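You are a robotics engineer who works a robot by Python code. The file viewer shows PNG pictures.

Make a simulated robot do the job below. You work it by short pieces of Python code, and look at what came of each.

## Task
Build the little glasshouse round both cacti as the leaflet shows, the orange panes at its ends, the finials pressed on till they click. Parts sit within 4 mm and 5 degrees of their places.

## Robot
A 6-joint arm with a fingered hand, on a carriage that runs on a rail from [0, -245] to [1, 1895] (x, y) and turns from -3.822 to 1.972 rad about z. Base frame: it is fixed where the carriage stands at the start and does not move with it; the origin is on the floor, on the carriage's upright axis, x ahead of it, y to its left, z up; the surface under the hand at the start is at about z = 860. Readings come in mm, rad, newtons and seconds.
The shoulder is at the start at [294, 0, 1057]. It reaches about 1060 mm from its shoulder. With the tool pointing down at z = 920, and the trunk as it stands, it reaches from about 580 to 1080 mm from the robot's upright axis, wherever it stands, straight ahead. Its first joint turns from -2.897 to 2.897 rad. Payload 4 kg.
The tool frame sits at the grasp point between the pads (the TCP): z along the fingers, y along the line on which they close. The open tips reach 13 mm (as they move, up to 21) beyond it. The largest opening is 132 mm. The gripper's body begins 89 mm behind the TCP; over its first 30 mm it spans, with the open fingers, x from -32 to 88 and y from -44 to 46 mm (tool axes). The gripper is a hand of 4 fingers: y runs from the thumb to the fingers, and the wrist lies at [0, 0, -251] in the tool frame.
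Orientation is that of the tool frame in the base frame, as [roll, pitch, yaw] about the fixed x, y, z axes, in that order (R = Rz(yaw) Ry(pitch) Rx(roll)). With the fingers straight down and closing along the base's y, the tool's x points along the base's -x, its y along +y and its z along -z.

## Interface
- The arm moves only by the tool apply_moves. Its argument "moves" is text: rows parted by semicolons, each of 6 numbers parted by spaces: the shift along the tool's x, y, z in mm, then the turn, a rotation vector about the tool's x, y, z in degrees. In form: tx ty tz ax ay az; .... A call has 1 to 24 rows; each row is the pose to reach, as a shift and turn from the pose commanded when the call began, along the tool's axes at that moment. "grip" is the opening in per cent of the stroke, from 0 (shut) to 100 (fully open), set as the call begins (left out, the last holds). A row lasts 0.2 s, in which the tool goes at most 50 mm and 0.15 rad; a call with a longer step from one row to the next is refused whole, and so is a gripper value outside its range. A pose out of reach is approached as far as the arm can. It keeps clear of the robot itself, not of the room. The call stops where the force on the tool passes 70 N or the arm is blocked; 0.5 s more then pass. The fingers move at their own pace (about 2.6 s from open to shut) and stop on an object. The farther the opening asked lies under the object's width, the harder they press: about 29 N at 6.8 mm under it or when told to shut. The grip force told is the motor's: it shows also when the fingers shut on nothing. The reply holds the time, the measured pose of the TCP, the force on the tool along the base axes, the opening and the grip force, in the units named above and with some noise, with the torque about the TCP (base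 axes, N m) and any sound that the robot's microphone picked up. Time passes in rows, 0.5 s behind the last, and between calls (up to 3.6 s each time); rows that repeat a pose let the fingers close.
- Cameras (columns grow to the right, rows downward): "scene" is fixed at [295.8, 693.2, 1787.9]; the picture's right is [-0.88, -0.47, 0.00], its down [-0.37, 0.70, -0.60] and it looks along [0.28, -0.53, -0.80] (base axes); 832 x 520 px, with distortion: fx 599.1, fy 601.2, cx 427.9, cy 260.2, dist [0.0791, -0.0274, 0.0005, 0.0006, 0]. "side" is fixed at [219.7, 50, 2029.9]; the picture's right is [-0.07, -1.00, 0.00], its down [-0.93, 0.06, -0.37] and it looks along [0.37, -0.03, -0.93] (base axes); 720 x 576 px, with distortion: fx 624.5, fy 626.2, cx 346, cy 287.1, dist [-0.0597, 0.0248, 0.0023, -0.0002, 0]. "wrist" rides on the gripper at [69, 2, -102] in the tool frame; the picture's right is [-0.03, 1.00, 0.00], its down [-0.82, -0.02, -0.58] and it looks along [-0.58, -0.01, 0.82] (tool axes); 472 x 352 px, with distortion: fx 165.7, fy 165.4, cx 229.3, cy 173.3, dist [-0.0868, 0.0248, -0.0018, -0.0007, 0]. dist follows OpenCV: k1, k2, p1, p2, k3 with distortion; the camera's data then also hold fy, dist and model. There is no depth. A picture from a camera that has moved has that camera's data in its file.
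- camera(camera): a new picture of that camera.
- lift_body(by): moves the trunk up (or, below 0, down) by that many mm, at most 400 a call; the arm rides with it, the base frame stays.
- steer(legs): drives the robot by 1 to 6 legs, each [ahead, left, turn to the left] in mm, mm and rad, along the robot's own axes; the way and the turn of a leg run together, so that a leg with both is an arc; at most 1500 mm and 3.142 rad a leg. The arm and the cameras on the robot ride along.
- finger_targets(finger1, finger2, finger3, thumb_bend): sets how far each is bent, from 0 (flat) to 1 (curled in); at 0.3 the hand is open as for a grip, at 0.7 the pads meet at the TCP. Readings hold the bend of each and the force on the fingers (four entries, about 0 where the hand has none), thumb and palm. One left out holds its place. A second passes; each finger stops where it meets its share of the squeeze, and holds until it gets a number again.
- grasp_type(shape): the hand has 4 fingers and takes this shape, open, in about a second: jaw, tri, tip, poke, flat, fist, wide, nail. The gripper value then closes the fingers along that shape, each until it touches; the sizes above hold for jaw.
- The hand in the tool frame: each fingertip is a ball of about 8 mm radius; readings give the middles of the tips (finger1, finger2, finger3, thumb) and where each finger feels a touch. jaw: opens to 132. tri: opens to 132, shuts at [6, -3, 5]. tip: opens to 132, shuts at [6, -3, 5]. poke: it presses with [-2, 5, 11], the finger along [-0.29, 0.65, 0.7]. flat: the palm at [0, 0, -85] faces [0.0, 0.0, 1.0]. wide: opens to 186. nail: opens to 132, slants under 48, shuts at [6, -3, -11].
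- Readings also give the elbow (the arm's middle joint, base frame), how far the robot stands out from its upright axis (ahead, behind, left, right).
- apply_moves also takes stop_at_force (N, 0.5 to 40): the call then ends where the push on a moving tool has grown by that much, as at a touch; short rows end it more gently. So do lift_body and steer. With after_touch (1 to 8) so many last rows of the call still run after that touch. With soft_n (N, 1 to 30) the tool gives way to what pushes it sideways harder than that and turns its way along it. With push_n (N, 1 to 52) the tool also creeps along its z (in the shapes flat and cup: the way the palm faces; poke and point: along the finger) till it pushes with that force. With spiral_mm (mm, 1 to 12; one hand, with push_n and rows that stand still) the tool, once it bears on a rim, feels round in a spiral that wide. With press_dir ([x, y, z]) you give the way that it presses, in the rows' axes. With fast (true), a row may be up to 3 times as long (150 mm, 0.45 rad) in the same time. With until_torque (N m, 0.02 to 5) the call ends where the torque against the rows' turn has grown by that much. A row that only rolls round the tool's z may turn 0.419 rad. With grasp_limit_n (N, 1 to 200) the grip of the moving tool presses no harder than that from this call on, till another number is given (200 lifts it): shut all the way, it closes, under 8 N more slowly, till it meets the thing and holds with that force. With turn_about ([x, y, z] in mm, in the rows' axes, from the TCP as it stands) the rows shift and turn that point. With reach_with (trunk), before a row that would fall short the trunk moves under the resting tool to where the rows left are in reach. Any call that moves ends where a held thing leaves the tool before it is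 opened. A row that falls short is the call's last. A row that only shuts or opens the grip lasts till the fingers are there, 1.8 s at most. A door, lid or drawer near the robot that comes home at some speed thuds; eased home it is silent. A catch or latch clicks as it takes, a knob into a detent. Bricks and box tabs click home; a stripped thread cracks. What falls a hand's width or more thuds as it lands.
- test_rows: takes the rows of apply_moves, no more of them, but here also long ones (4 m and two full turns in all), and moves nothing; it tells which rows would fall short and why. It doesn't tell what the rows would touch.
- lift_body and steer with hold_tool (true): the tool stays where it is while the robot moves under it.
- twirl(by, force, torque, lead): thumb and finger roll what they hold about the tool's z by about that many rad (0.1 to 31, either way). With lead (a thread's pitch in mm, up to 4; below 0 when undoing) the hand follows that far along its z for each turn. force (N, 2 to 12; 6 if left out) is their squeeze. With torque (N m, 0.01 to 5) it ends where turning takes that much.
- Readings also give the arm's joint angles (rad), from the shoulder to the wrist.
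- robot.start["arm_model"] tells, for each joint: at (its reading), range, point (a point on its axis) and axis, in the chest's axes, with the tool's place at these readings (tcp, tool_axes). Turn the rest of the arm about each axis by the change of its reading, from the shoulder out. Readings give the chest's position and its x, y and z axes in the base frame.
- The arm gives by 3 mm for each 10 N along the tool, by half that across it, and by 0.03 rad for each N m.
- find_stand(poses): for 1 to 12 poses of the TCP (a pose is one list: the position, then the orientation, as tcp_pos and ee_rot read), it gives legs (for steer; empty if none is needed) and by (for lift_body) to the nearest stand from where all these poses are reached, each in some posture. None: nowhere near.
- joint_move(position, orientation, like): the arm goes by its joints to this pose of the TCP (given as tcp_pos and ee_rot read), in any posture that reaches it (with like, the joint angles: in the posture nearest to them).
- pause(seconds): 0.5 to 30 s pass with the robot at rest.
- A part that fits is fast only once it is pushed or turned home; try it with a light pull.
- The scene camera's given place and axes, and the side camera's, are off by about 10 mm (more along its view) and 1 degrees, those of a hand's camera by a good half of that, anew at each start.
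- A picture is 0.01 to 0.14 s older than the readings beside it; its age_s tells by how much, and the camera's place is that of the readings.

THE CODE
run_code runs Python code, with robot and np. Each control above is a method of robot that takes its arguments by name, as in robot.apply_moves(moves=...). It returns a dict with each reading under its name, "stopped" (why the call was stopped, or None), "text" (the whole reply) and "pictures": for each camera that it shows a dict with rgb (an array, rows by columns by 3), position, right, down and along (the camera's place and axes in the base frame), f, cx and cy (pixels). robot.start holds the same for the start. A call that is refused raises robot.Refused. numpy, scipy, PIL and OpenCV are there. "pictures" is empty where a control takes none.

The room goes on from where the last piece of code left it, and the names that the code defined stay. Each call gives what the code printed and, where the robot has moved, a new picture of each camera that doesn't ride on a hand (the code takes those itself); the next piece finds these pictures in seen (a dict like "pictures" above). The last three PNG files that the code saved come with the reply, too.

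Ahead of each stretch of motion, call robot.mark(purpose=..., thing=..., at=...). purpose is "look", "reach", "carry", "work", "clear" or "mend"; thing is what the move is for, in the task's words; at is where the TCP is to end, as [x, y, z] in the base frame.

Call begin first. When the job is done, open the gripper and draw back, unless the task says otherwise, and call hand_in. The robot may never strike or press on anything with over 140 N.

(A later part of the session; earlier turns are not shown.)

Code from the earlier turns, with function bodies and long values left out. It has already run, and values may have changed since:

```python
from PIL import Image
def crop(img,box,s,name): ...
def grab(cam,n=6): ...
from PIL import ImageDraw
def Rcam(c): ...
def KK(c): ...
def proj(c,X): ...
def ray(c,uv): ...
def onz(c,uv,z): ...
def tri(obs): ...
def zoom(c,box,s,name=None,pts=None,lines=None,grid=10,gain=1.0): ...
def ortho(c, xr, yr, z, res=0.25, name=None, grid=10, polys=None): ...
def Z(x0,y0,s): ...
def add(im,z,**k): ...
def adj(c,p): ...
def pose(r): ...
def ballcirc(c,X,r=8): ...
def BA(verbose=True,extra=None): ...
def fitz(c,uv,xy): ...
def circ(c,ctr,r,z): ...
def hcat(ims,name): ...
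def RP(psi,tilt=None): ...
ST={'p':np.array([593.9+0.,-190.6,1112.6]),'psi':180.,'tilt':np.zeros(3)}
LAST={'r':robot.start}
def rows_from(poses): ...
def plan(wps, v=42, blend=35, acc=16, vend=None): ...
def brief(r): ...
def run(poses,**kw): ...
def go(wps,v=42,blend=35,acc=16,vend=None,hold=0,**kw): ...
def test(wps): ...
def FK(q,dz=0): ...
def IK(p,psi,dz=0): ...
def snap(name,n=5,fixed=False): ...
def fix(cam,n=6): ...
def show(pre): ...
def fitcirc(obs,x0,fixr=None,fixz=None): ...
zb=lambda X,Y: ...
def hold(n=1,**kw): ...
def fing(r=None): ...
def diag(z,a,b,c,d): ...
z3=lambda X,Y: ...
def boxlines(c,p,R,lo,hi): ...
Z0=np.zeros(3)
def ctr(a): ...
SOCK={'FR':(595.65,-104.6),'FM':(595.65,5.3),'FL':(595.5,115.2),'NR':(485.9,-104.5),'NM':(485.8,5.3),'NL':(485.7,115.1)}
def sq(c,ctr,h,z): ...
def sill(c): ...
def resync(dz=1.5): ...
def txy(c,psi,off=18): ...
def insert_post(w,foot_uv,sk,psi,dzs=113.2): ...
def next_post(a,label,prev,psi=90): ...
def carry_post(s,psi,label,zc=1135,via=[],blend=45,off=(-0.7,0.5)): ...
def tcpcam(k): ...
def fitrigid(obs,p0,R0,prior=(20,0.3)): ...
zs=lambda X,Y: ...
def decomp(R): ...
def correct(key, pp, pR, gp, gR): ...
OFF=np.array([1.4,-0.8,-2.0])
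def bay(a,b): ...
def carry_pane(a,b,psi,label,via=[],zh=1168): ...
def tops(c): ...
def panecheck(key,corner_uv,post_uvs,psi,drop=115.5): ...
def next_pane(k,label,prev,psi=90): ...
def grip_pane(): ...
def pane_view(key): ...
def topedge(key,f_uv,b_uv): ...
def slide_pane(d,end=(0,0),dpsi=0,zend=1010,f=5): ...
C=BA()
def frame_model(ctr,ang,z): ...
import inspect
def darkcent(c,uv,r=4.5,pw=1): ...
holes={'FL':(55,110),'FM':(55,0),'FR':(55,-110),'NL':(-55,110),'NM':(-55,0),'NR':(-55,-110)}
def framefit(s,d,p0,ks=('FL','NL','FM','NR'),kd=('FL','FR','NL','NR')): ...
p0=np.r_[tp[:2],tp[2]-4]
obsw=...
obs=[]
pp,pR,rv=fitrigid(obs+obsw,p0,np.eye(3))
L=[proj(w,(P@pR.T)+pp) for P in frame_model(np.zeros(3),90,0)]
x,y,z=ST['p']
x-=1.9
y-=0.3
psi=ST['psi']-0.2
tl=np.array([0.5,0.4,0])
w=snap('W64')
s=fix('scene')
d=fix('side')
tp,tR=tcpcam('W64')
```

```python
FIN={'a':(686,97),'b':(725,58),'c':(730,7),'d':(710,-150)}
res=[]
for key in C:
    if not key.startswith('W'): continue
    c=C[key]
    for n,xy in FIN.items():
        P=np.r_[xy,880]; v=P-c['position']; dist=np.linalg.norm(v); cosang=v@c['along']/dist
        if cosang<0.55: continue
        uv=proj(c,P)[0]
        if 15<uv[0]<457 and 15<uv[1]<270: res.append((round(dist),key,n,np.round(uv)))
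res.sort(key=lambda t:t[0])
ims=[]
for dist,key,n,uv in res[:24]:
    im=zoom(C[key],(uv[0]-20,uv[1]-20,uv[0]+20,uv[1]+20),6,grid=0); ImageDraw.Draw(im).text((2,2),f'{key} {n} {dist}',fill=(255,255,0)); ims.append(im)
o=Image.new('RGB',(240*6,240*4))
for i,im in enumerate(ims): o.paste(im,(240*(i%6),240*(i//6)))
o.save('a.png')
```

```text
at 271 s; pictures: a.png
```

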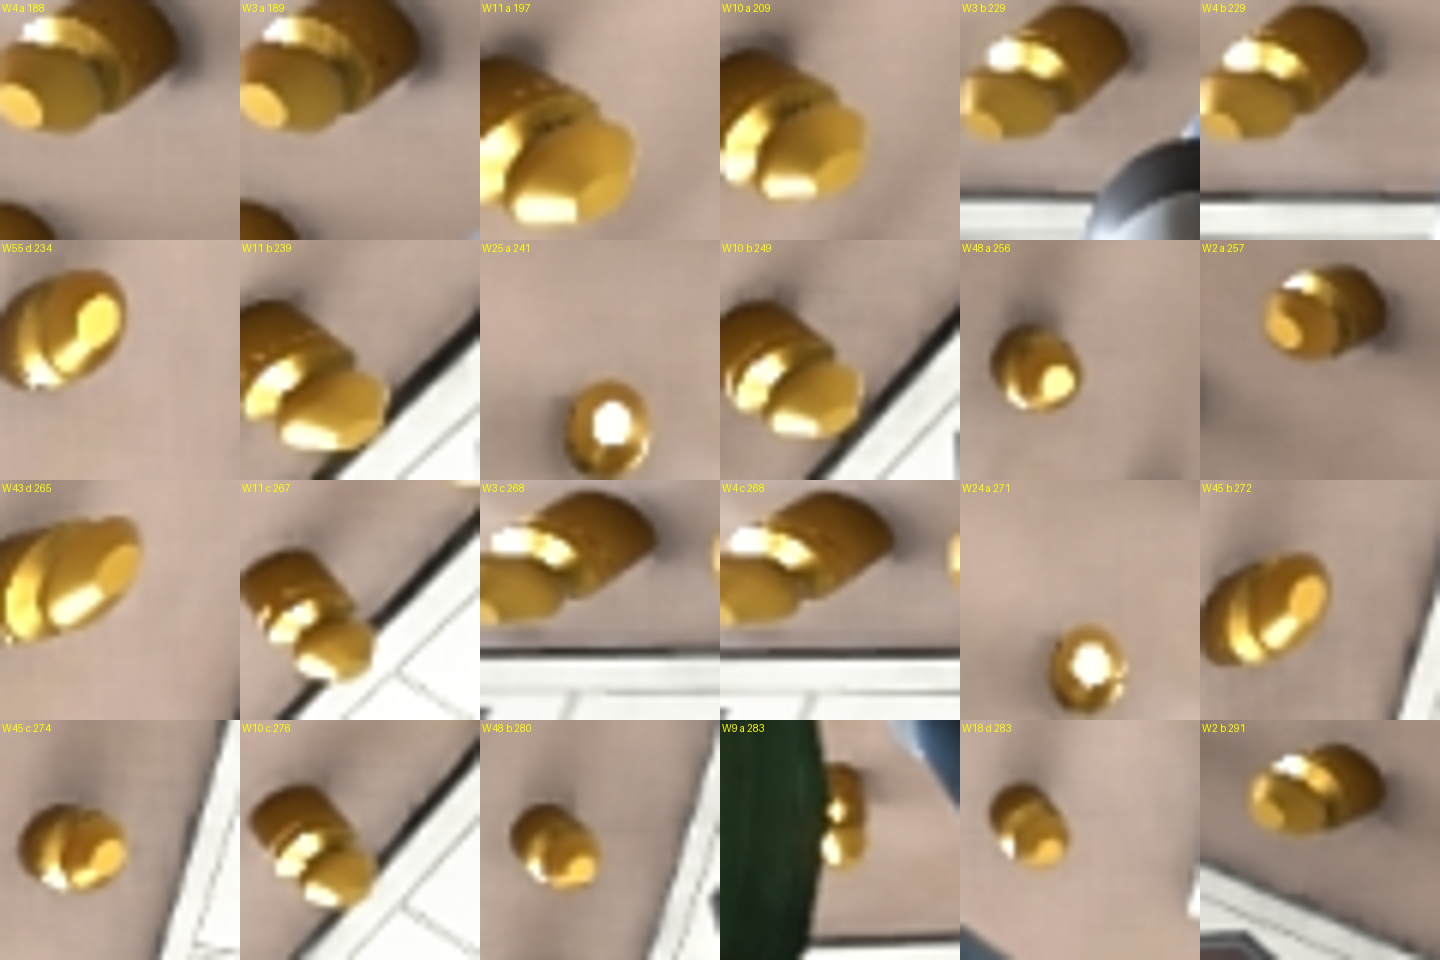

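```python
U={(k,n):uv for _,k,n,uv in res}
def tile(k,n,px,py):
    uv=U[(k,n)]; return (C[k],(uv[0]-20+(px%240)/6-.5,uv[1]-20+(py%240)/6-.5))
print('a',tri([tile('W25','a',611,423),tile('W10','a',842,170),tile('W3','a',262,106),tile('W48','a',1058,381),tile('W2','a',1285,328),tile('W24','a',1091,665),tile('W11','a',608,181)]))
print('b',tri([tile('W3','b',981,126),tile('W10','b',846,413),tile('W45','b',1306,596),tile('W48','b',576,872),tile('W2','b',1270,816)]))
print('c',tri([tile('W45','c',108,857),tile('W10','c',360,890),tile('W11','c',358,662)]))
print('d',tri([tile('W55','d',100,317),tile('W43','d',118,570),tile('W18','d',1050,850)]))
```

```text
a (array([675.04680149,  96.09735886, 895.547597  ]), [array([0.42, 0.67]), array([-0.23,  0.19]), array([-0.39, -0.22]), array([-0.72,  0.01]), array([0.64, 0.93]), array([-0.22, -0.94]), array([0.06, 0.44])])
b (array([713.22764354,  57.1541775 , 895.54780676]), [array([ 0.15, -0.08]), array([-0.87,  1.21]), array([-0.39,  0.  ]), array([ 0.66, -0.59]), array([0.29, 0.04])])
c (array([720.96104343,   5.85106372, 893.76099729]), [array([ 0.18, -0.13]), array([-0.25,  0.38]), array([ 0.03, -0.34])])
d (array([ 697.14335749, -146.16738154,  893.5855504 ]), [array([-1.34,  1.49]), array([ 0.83, -1.56]), array([0.58, 0.06])])
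at 271 s; pictures: none, as the robot has not moved
```

```python
FIN={'a':(675.0,96.1),'b':(713.2,57.2),'c':(720.0,5.9),'d':(696.5,-146.0)}
PROF=[(9,0),(9,12),(6,15),(8,19.5),(3.7,26)]
def finlines(c,xy,z0=869.3,prof=None): return [circ(c,np.array(xy),r,z0+h) for r,h in (prof or PROF)]
ims=[];ims2=[]
for k,n in [('W3','a'),('W10','a'),('W3','b'),('W10','b'),('W25','a')]:
    uv=proj(C[k],np.r_[FIN[n],882])[0]; box=(uv[0]-24,uv[1]-24,uv[0]+24,uv[1]+24)
    ims.append(zoom(C[k],box,7,grid=0,gain=1.3)); ims2.append(zoom(C[k],box,7,grid=0,lines=finlines(C[k],FIN[n]),gain=1.3))
o=Image.new('RGB',(336*5,336*2))
for i in range(5): o.paste(ims[i],(336*i,0)); o.paste(ims2[i],(336*i,336))
o.save('a.png')
# leaflet close-ups
zoom(C['W63'],(340,30,472,260),5,'b.png',grid=0)
```

```text
at 271 s; pictures: a.png, b.png
```

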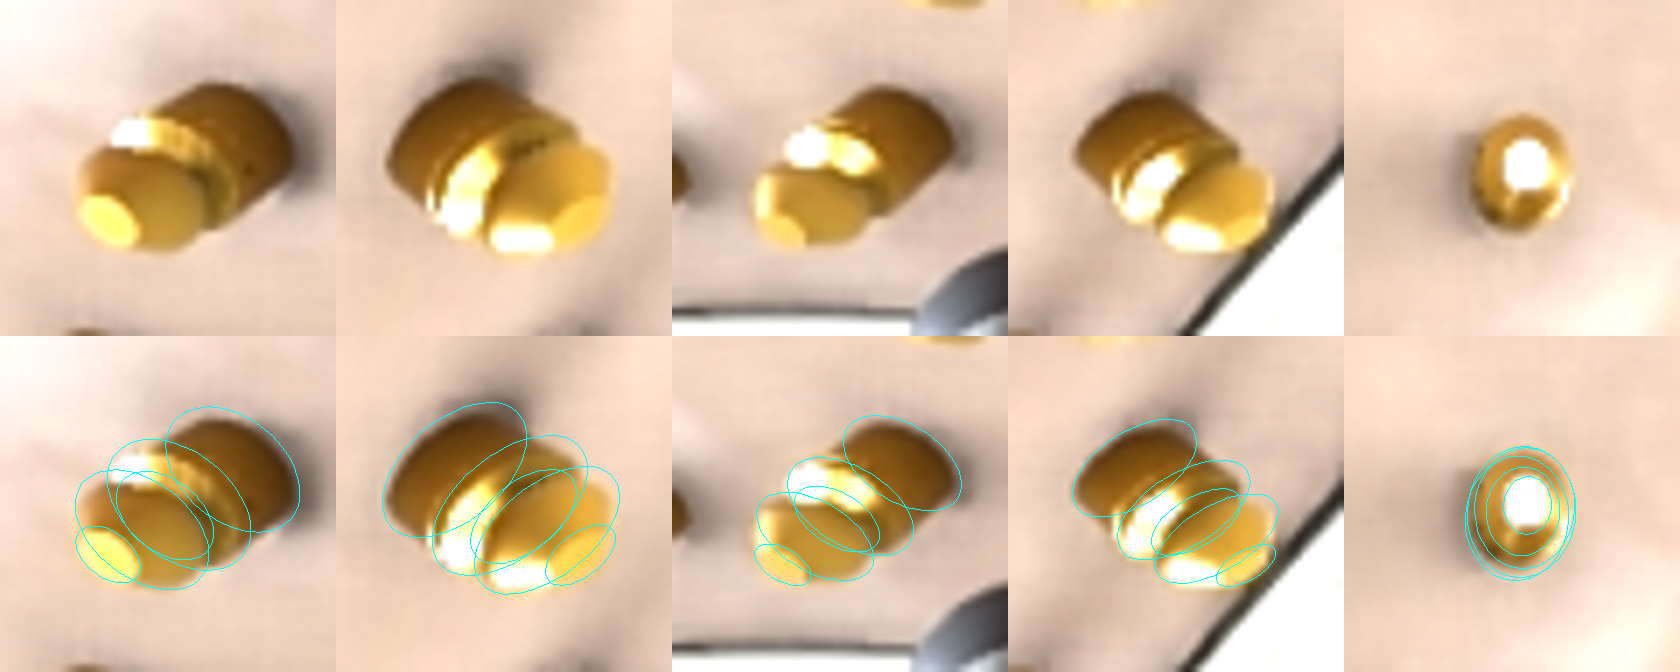

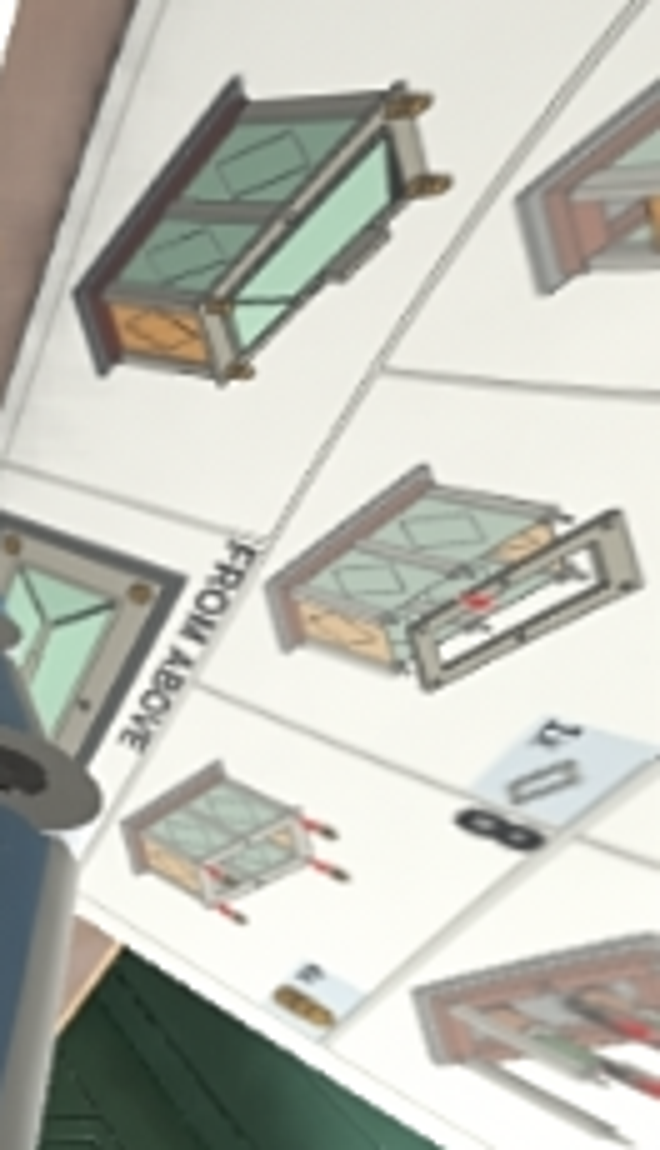

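```python
ST['p'][2]=1040.3
PROF=[(8,0),(8,12.5),(7.3,20.5),(3.3,26)]
HP=17.0
PIN=np.array([18.,0,4.])
def tcpfor(pinch,psi,tilt=Z0): return np.array(pinch,float)-RP(psi,np.array(tilt,float))@PIN-OFF
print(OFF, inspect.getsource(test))
LE=np.array([0,12.,0])
x,y,z=ST['p']
pa=tcpfor((*FIN['a'],869.3+HP),0,LE)
wps=[((x,y,1085),None),(pa+[12,0,200],0,LE),(pa,0,LE),(pa+[0,0,200],0,LE),(tcpfor((*SOCK['NL'],1080),0,LE),0,LE),(tcpfor((*SOCK['NL'],1050),0,LE),0,LE)]
test(wps)
wps=[((x,y,1085),None),(tcpfor((*SOCK['NR'],1080),0),0,Z0),(tcpfor((*SOCK['NR'],1050),0),0,Z0)]
test(wps)
print(LAST['r']['elbow'],LAST['r']['joint angles'])
print(robot.start['arm_model'])
```

```text
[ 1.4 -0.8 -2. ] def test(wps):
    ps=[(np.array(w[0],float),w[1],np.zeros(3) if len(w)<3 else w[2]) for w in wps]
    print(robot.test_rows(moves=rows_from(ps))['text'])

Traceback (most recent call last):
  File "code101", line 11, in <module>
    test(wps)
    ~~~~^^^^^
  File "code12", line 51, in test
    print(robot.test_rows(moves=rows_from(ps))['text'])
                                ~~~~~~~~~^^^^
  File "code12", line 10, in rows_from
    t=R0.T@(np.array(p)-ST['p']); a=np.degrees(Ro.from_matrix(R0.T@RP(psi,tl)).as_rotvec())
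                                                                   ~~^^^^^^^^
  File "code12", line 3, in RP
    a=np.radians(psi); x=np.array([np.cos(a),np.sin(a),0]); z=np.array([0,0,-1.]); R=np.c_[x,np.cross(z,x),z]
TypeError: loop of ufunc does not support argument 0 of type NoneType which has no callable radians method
at 271 s; pictures: none, as the robot has not moved
```

```python
wps=[((x,y,1085),90),(pa+[12,0,200],0,LE),(pa,0,LE),(pa+[0,0,200],0,LE),(tcpfor((*SOCK['NL'],1080),0,LE),0,LE),(tcpfor((*SOCK['NL'],1050),0,LE),0,LE)]
test(wps)
wps=[((x,y,1085),90),(tcpfor((*SOCK['NR'],1080),0),0,Z0),(tcpfor((*SOCK['NR'],1050),0),0,Z0)]
test(wps)
wps=[((x,y,1085),90),(tcpfor((*SOCK['NL'],1080),0),0,Z0),(tcpfor((*SOCK['NL'],1050),0),0,Z0)]
test(wps)
print(LAST['r']['elbow'],LAST['r']['joint angles'])
print(robot.start['arm_model'])
```

```text
every row is in reach
fingertips at the last pose, as now bent (base frame): [[486.0, 41.0, 1050.0], [451.0, 41.0, 1058.0], [450.0, 187.0, 1057.0], [485.0, 187.0, 1048.0]]
every row is in reach
fingertips at the last pose, as now bent (base frame): [[486.0, -179.0, 1050.0], [450.0, -179.0, 1050.0], [450.0, -33.0, 1049.0], [486.0, -33.0, 1048.0]]
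every row is in reach
fingertips at the last pose, as now bent (base frame): [[486.0, 41.0, 1050.0], [450.0, 41.0, 1050.0], [450.0, 187.0, 1049.0], [486.0, 187.0, 1048.0]]
[165.9, -3.6, 1325.2] [-0.01, -0.468, 0.0, 2.236, 0.01, 1.377, 0.009]
{'at': [0.56723, -0.1021, 0.0, 2.09963, 0.0, 1.14406, -2.13803], 'range': [[-2.86234, 2.86234], [-1.46608, 2.05949], [0.0, 0.0], [0.03491, 2.56563], [-2.86234, 2.86234], [-2.00713, 2.00713], [-3.00197, 3.00197]], 'point': [[0.0, 0.0, -162.5], [0.0, 0.0, 0.0], [-10.9, 7.0, 126.5], [-2.8, 1.8, 425.9], [103.5, -66.0, 412.5], [299.8, -191.0, 306.7], [299.8, -191.0, 236.7]], 'axis': [[0.0, 0.0, -1.0], [0.5373, 0.8434, 0.0], [0.0, 0.0, 0.0], [0.5373, 0.8434, 0.0], [0.7678, -0.4891, -0.4139], [0.5373, 0.8434, -0.0001], [-0.0001, 0.0, -1.0]], 'slides': [False, False, False, False, False, False, False], 'tcp': [299.8, -191.0, 55.4], 'tool_axes': [[-1.0, 0.0, 0.0001], [0.0, 1.0, 0.0], [-0.0001, 0.0, -1.0]]}
at 271 s; pictures: scene, side
```

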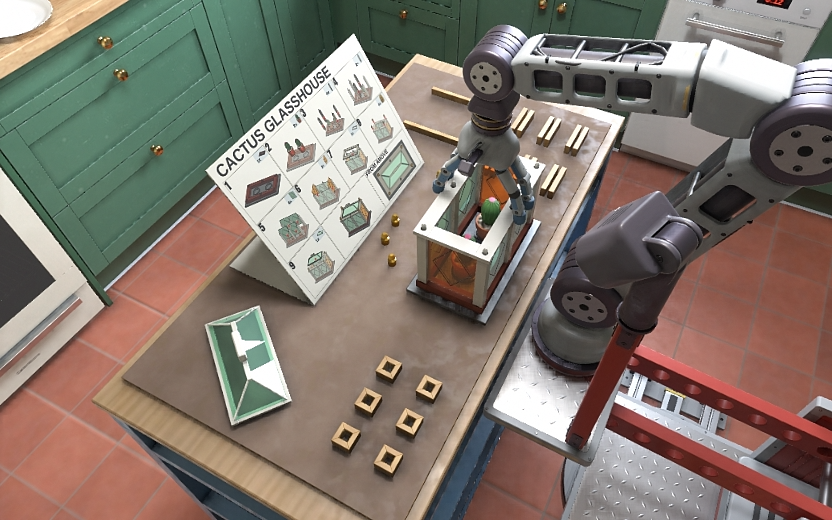

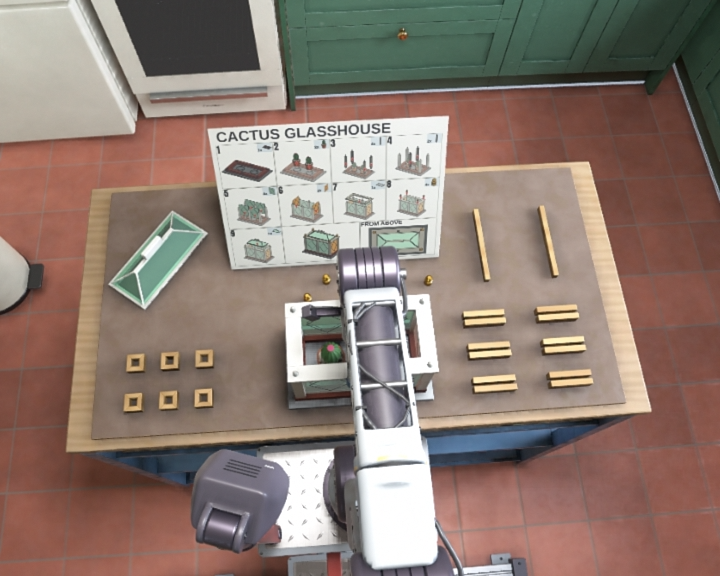

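```python
robot.mark(purpose='clear',thing='top frame',at=[540,5,1085])
hold(1,grip=82)
fing()
x,y,z=ST['p']
if LAST['r']['finger_gap']>146:
    robot.mark(purpose='reach',thing='finial',at=list(np.round(pa,1)))
    go([((x,y,1092),90,Z0),(pa+[12,0,190],0,LE)],blend=25)
    LAST['r']=robot.grasp_type(shape='tip'); brief(LAST['r'])
w=snap('W65')
L=sum([finlines(w,FIN[k]) for k in FIN],[])
zoom(w,(0,0,472,352),2.5,'a.png',lines=L,grid=50)
```

```text
t 272.8 tcp [ 538.8    4.8 1038.3] err [ 1.4 -1.  -2. ] rot [ 0.02 -0.2   0.27] F [0.3, 0.3, -0.3] T [0.01, -0.03, -0.03] gap 153.3 gf 0.1 stop None
    mean force: [-0.2, 0.01, 0.57]
    joints allow a turn about the tool's z of: [2.967, -2.967]
wide [0.21, 0.2, 0.21, 0.15] [0.1, 0.0, 0.1, 0.0, 0.0, 0.1] [[18.3, 84.3, -1.7], [-17.3, 84.2, -1.0], [-17.3, -84.5, -1.0], [18.8, -83.9, -1.0]]
t 276.4 tcp [ 670.    95.  1083.7] err [ 1.2 -1.9 -2.3] rot [-0.03  0.03 -0.11] F [0.7, 0.2, 0.5] T [0.0, -0.01, -0.01] gap 153.2 gf 0.0 stop None
    joints allow a turn about the tool's z of: [1.222, -4.712]
t 277.3 tcp [ 669.9   94.9 1083.7] err [ 1.1 -2.  -2.3] rot [ 0.09  0.03 -0.13] F [-0.3, -0.5, -0.1] T [0.0, -0.02, -0.01] gap 131.3 gf 0.0 stop None
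at 277 s; pictures: scene, side, a.png
```

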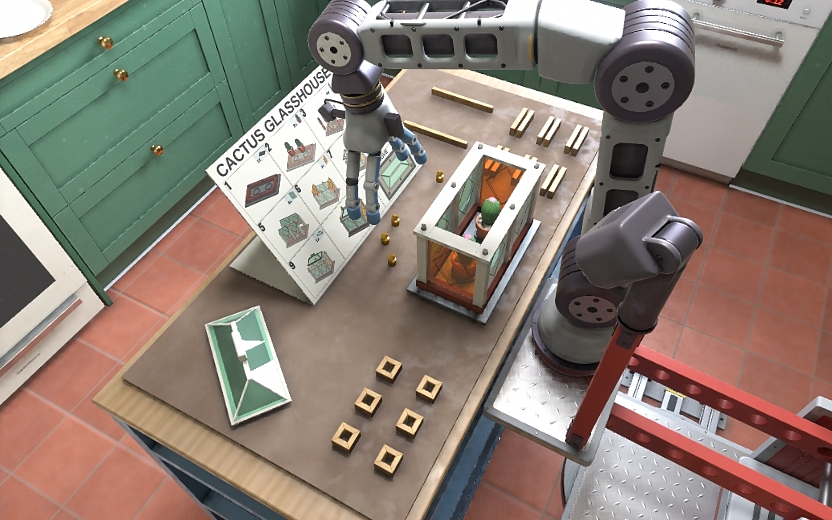

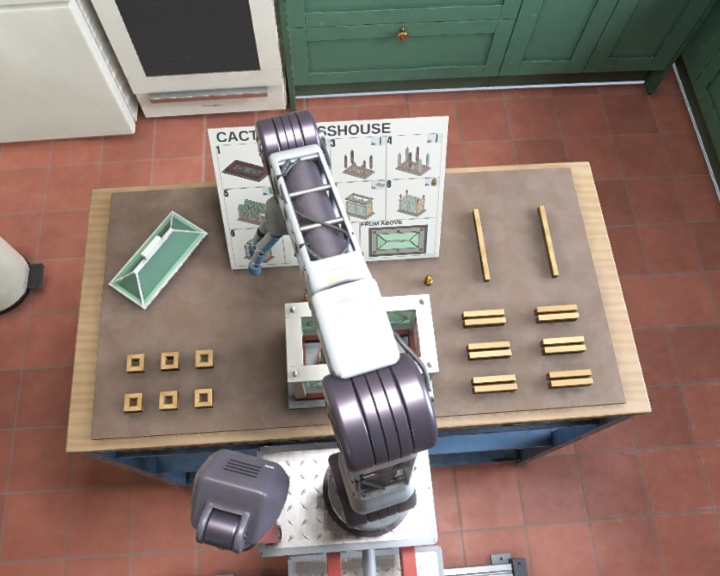

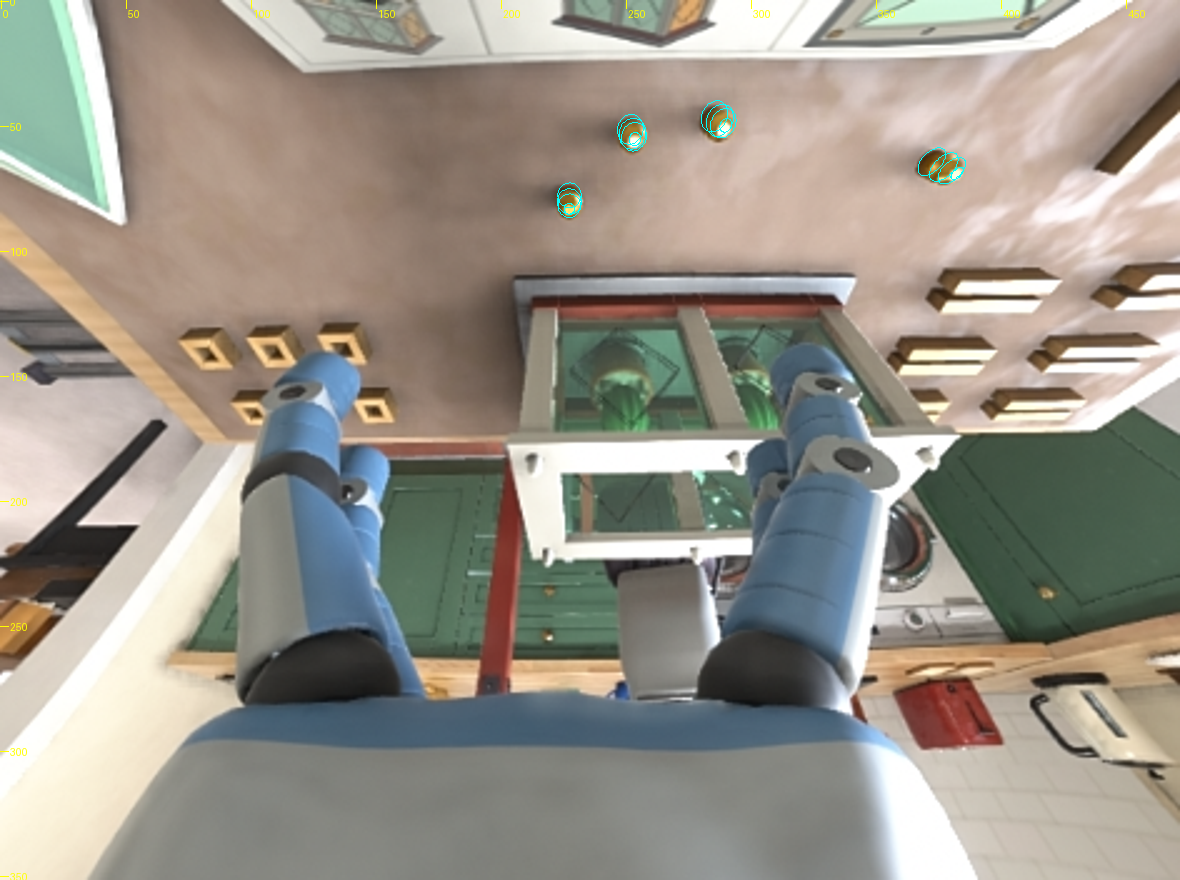

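```python
s=fix('scene',10); d=fix('side',10); C['S65']=s; C['D65']=d
ZF=1034.5
def pinlines(c,xy,zt=1046.7): return [circ(c,np.array(xy),5,ZF),circ(c,np.array(xy),4,zt-5),circ(c,np.array(xy),2,zt)]
def tiles(items,name,half=10,s=12,ncol=6,gain=1.0):
    ims=[]
    for c,P,L,lab in items:
        uv=np.round(proj(c,np.array(P))[0]); im=zoom(c,(uv[0]-half,uv[1]-half,uv[0]+half,uv[1]+half),s,grid=0,lines=L,gain=gain)
        ImageDraw.Draw(im).text((2,2),f'{lab} {uv-half}',fill=(255,0,0)); ims.append(im)
    W=ims[0].width; o=Image.new('RGB',(W*min(ncol,len(ims)),W*(-(-len(ims)//ncol))))
    for i,im in enumerate(ims): o.paste(im,(W*(i%ncol),W*(i//ncol)))
    o.save(name)
it=[]
for c,ks in ((s,['FL','NL','FR','NR']),(d,['FL','NL','FR']),(w,['FL','NL','FR']),(C['W64'],['FR','NR'])):
    for k in ks: it.append((c,(*SOCK[k],1041),pinlines(c,SOCK[k]),k))
tiles(it,'a.png')
tiles([(a,b,None,e) for a,b,_,e in it],'b.png')
```

```text
at 277 s; pictures: a.png, b.png
```

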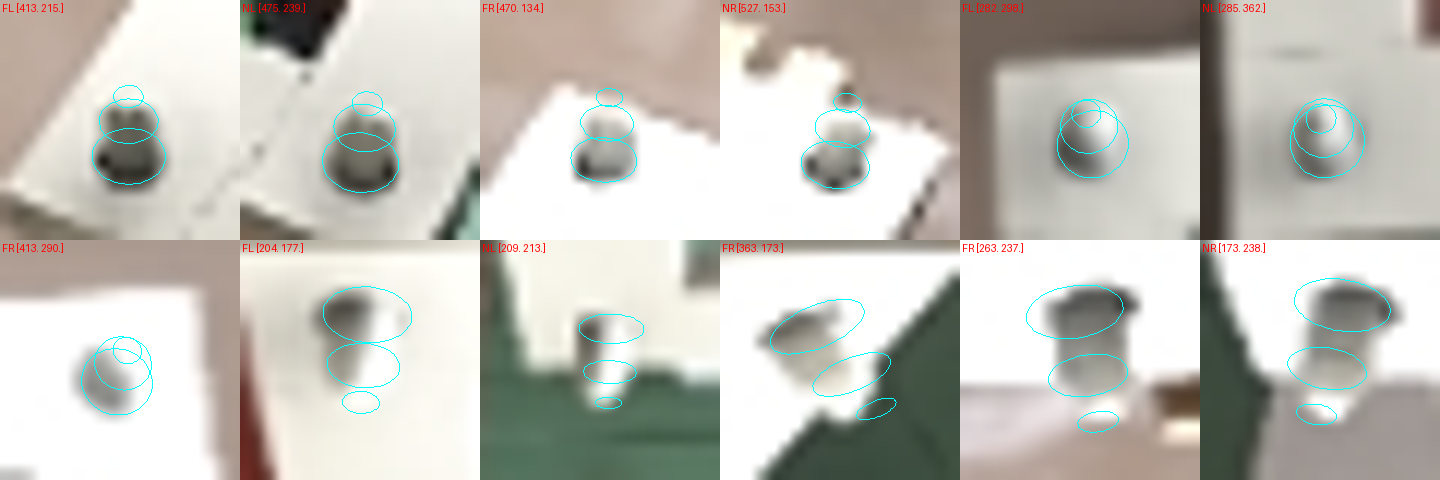

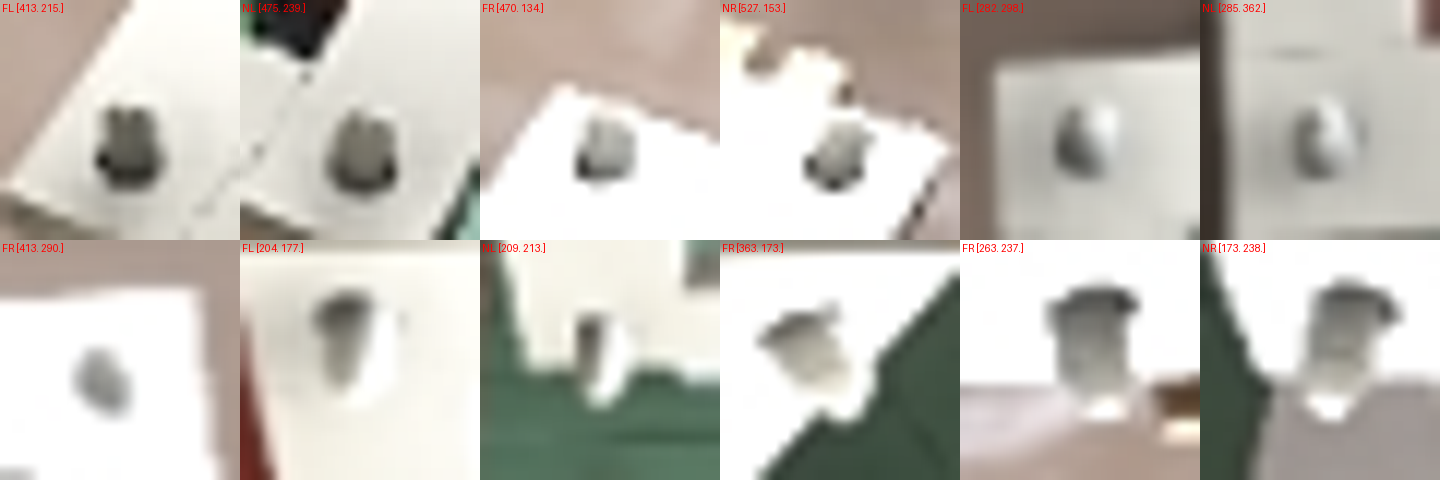

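```python
r=go([(pa+[0,0,30],0,LE)],v=24,acc=10,vend=6,grip=23)
fing()
w=snap('W66')
L=sum([finlines(w,FIN[k]) for k in FIN],[])
zoom(w,(0,0,472,352),2.5,'a.png',lines=L,grid=50)
uv=proj(w,np.r_[FIN['a'],882])[0]
hcat([zoom(w,(uv[0]-30,uv[1]-30,uv[0]+30,uv[1]+30),10),zoom(w,(uv[0]-30,uv[1]-30,uv[0]+30,uv[1]+30),10,lines=L)],'b.png')
tp,tR=tcpcam('W66'); print(tp+tR@PIN, tp-ST['p'])
```

```text
t 279.7 tcp [658.2  95.5 924.2] err [ 1.4 -1.4 -1.8] rot [ 0.09  0.03 -0.08] F [-1.4, 0.2, -0.3] T [-0.01, 0.02, 0.01] gap 32.1 gf 0.0 stop None
    joints allow a turn about the tool's z of: [1.222, -4.712]
tip [0.62, 0.62, 0.62, 0.59] [0.1, 0.0, 0.1, 0.0, 0.0, 0.1] [[17.8, 21.4, 6.0], [-17.8, 22.9, 5.0], [-18.0, -21.6, 4.4], [18.2, -25.1, 5.1]]
[675.51118729  95.94827284 915.54318958] [ 1.93523054 -0.97716556 -2.70438209]
at 280 s; pictures: scene, side, a.png, b.png
```

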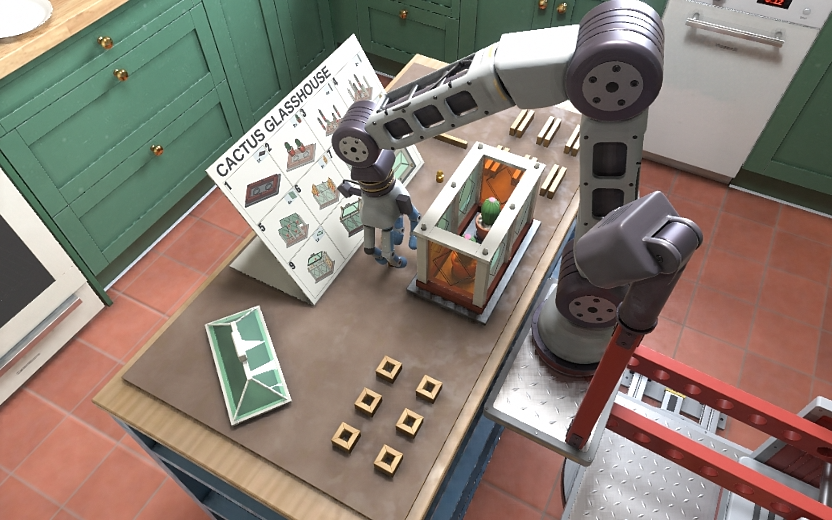

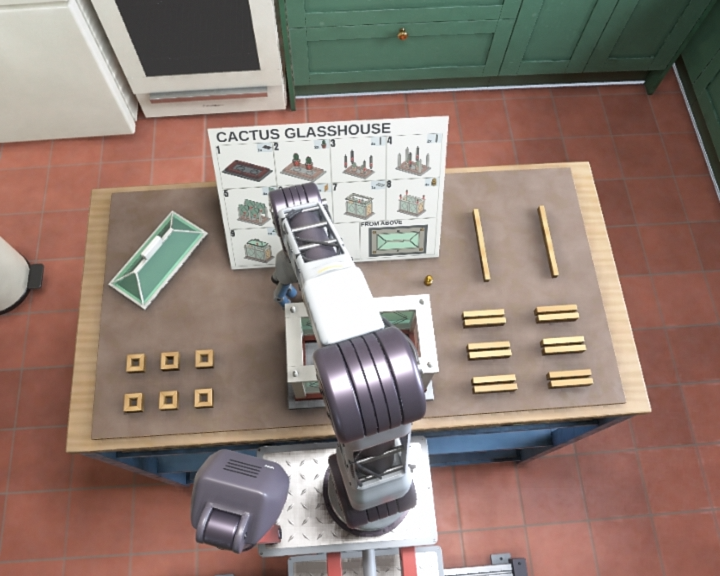

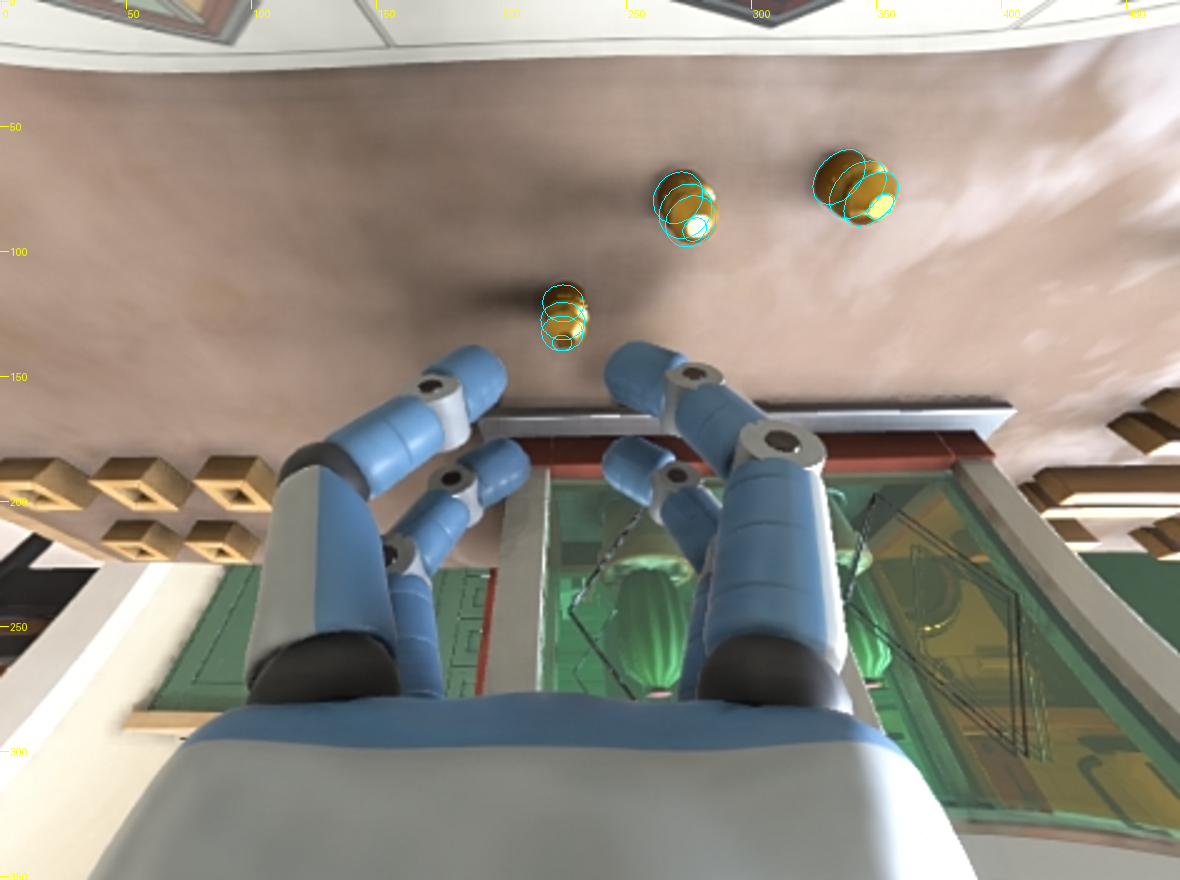

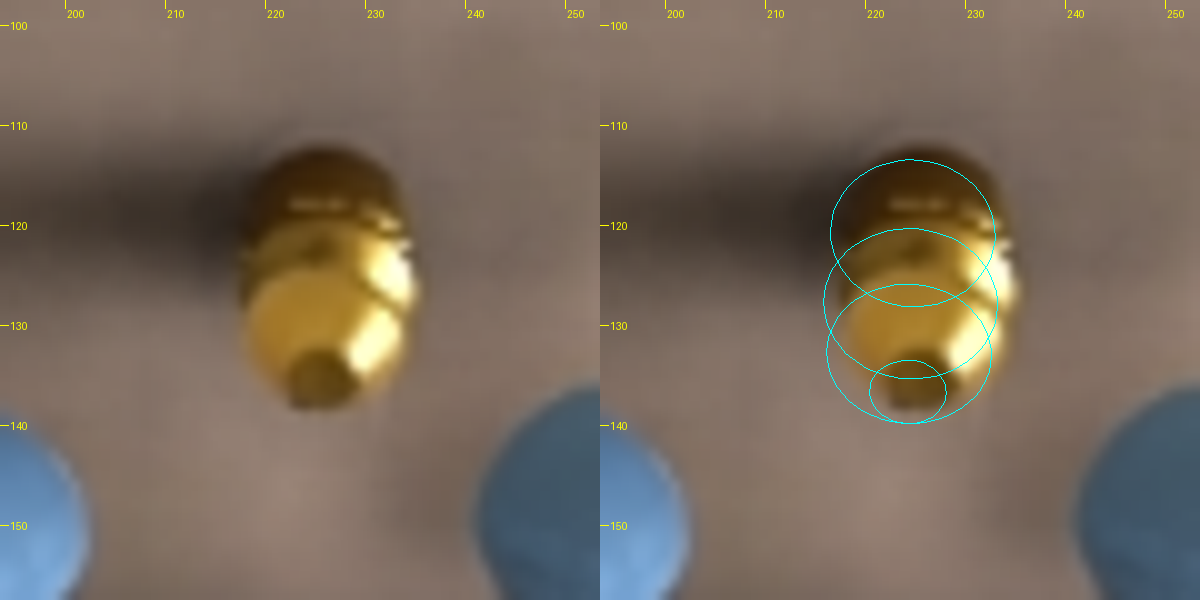

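```python
p=ST['p']+[0.7,-1.8,-29.5]
go([(p,0,LE)],v=12,acc=6,vend=4)
hold(6,grip=0,grasp_limit_n=20)
fing()
w=snap('W67')
uv=proj(w,np.r_[FIN['a'],882])[0]
L=finlines(w,FIN['a'])
hcat([zoom(w,(uv[0]-40,uv[1]-35,uv[0]+40,uv[1]+35),8),zoom(w,(uv[0]-40,uv[1]-35,uv[0]+40,uv[1]+35),8,lines=L)],'b.png')
tp,tR=tcpcam('W67'); print(tp+tR@PIN, tp-ST['p'])
```

```text
t 281.0 tcp [659.2  92.9 895.1] err [ 1.7 -2.2 -1.4] rot [ 0.09  0.03 -0.13] F [0.1, 0.1, 0.5] T [0.0, 0.02, 0.0] gap 30.3 gf 0.1 stop None
    joints allow a turn about the tool's z of: [1.222, -4.712]
t 283.2 tcp [659.1  92.9 895.3] err [ 1.6 -2.2 -1.2] rot [ 0.09 -0.03 -0.13] F [0.0, 0.5, 0.9] T [0.03, -0.01, 0.01] gap 6.1 gf 20.6 stop None
    mean force: [-0.05, -0.01, 0.32]
    touch: [[17.2, 7.9, 5.0], -, -, [17.8, -7.2, 5.4]]
    joints allow a turn about the tool's z of: [1.222, -4.712]
tip [0.68, 0.72, 0.72, 0.67] [19.0, 0.0, 0.0, 0.1, 18.4, 0.0] [[18.7, 11.4, 3.6], [-17.6, 6.3, 3.2], [-17.5, -4.3, 4.2], [18.2, -11.1, 3.9]]
[677.12906947  94.88450828 886.67568878] [ 2.83540552 -0.1997339  -2.11045792]
at 283 s; pictures: scene, side, b.png
```

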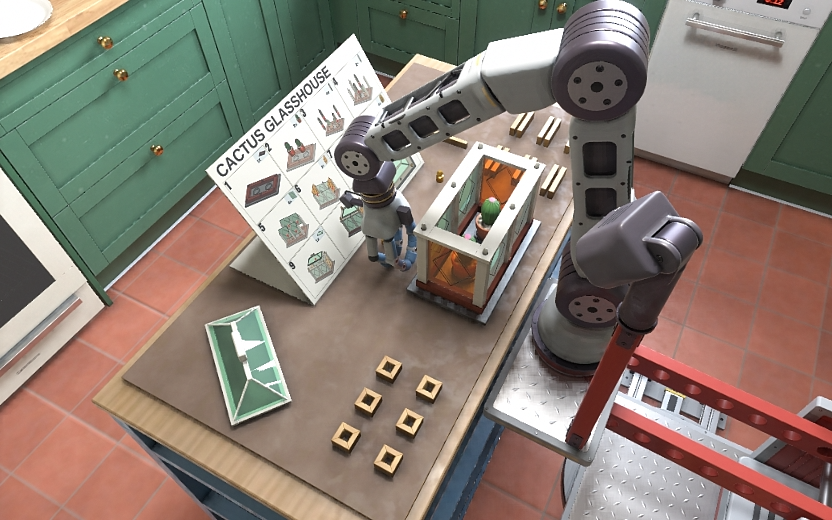

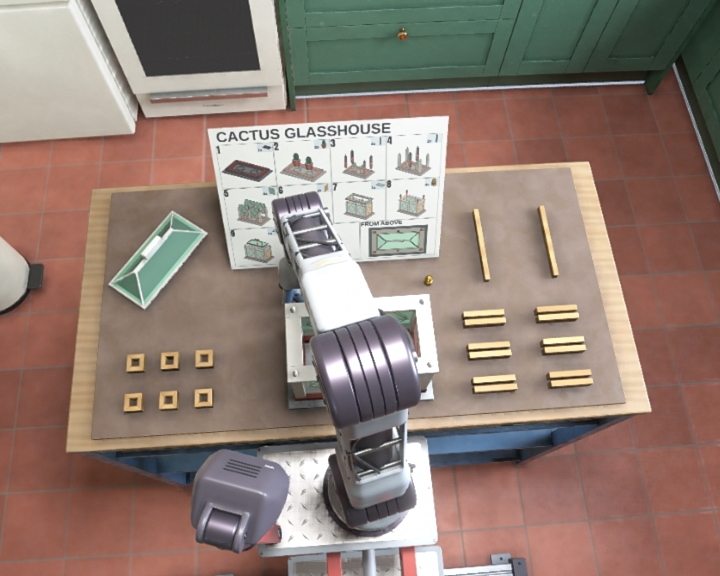

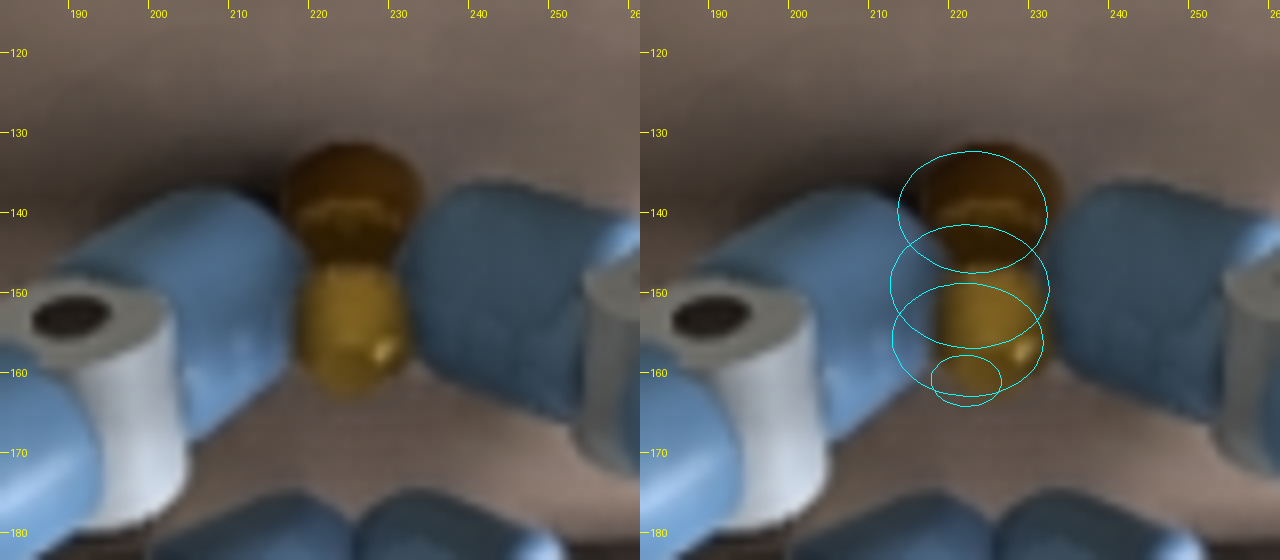

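```python
ZT=1046.7
g=tcpfor((*SOCK['NL'],ZT+14+17.3),0,LE)
robot.mark(purpose='carry',thing='finial',at=list(np.round(g-[0,0,26],1)))
p=ST['p'].copy()
go([(p+[4,0,60],0,LE),((p[0]+4,p[1],g[2]+22),0,LE),(g+[25,0,18],0,LE),(g,0,LE)],blend=[20,35,20],vend=6)
fing()
w=snap('W68'); s=fix('scene'); d=fix('side'); C['S68']=s; C['D68']=d
tp,tR=tcpcam('W68'); pp=tp+tR@PIN; print(pp, tp-ST['p'])
L=finlines(w,pp[:2],pp[2]-17.3)+pinlines(w,SOCK['NL'])
hcat([zoom(w,(190,105,260,175),9),zoom(w,(190,105,260,175),9,lines=L)],'a.png')
L=finlines(s,pp[:2],pp[2]-17.3)+pinlines(s,SOCK['NL'])
hcat([zoom(s,(460,215,510,265),12),zoom(s,(460,215,510,265),12,lines=L)],'b.png')
```

```text
t 286.6 tcp [ 468.8  115.4 1087.4] err [ 1.3 -0.5 -0.3] rot [ 0.09 -0.03 -0.08] F [1.1, 0.5, -0.3] T [-0.05, -0.02, 0.0] gap 5.7 gf 9.2 stop None
    touch: [[17.4, 7.2, 4.7], -, -, [17.7, -7.1, 5.8]]
    joints allow a turn about the tool's z of: [0.873, -5.061]
tip [0.68, 0.71, 0.71, 0.67] [9.6, 0.0, 0.1, 0.0, 9.3, 0.0] [[18.2, 12.6, 4.9], [-17.6, 6.3, 3.2], [-17.5, -4.3, 4.2], [17.6, -12.0, 5.0]]
[ 485.27664072  115.85081366 1079.61372265] [ 0.98712445 -0.04719969 -0.36334529]
at 287 s; pictures: scene, side, a.png, b.png
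```

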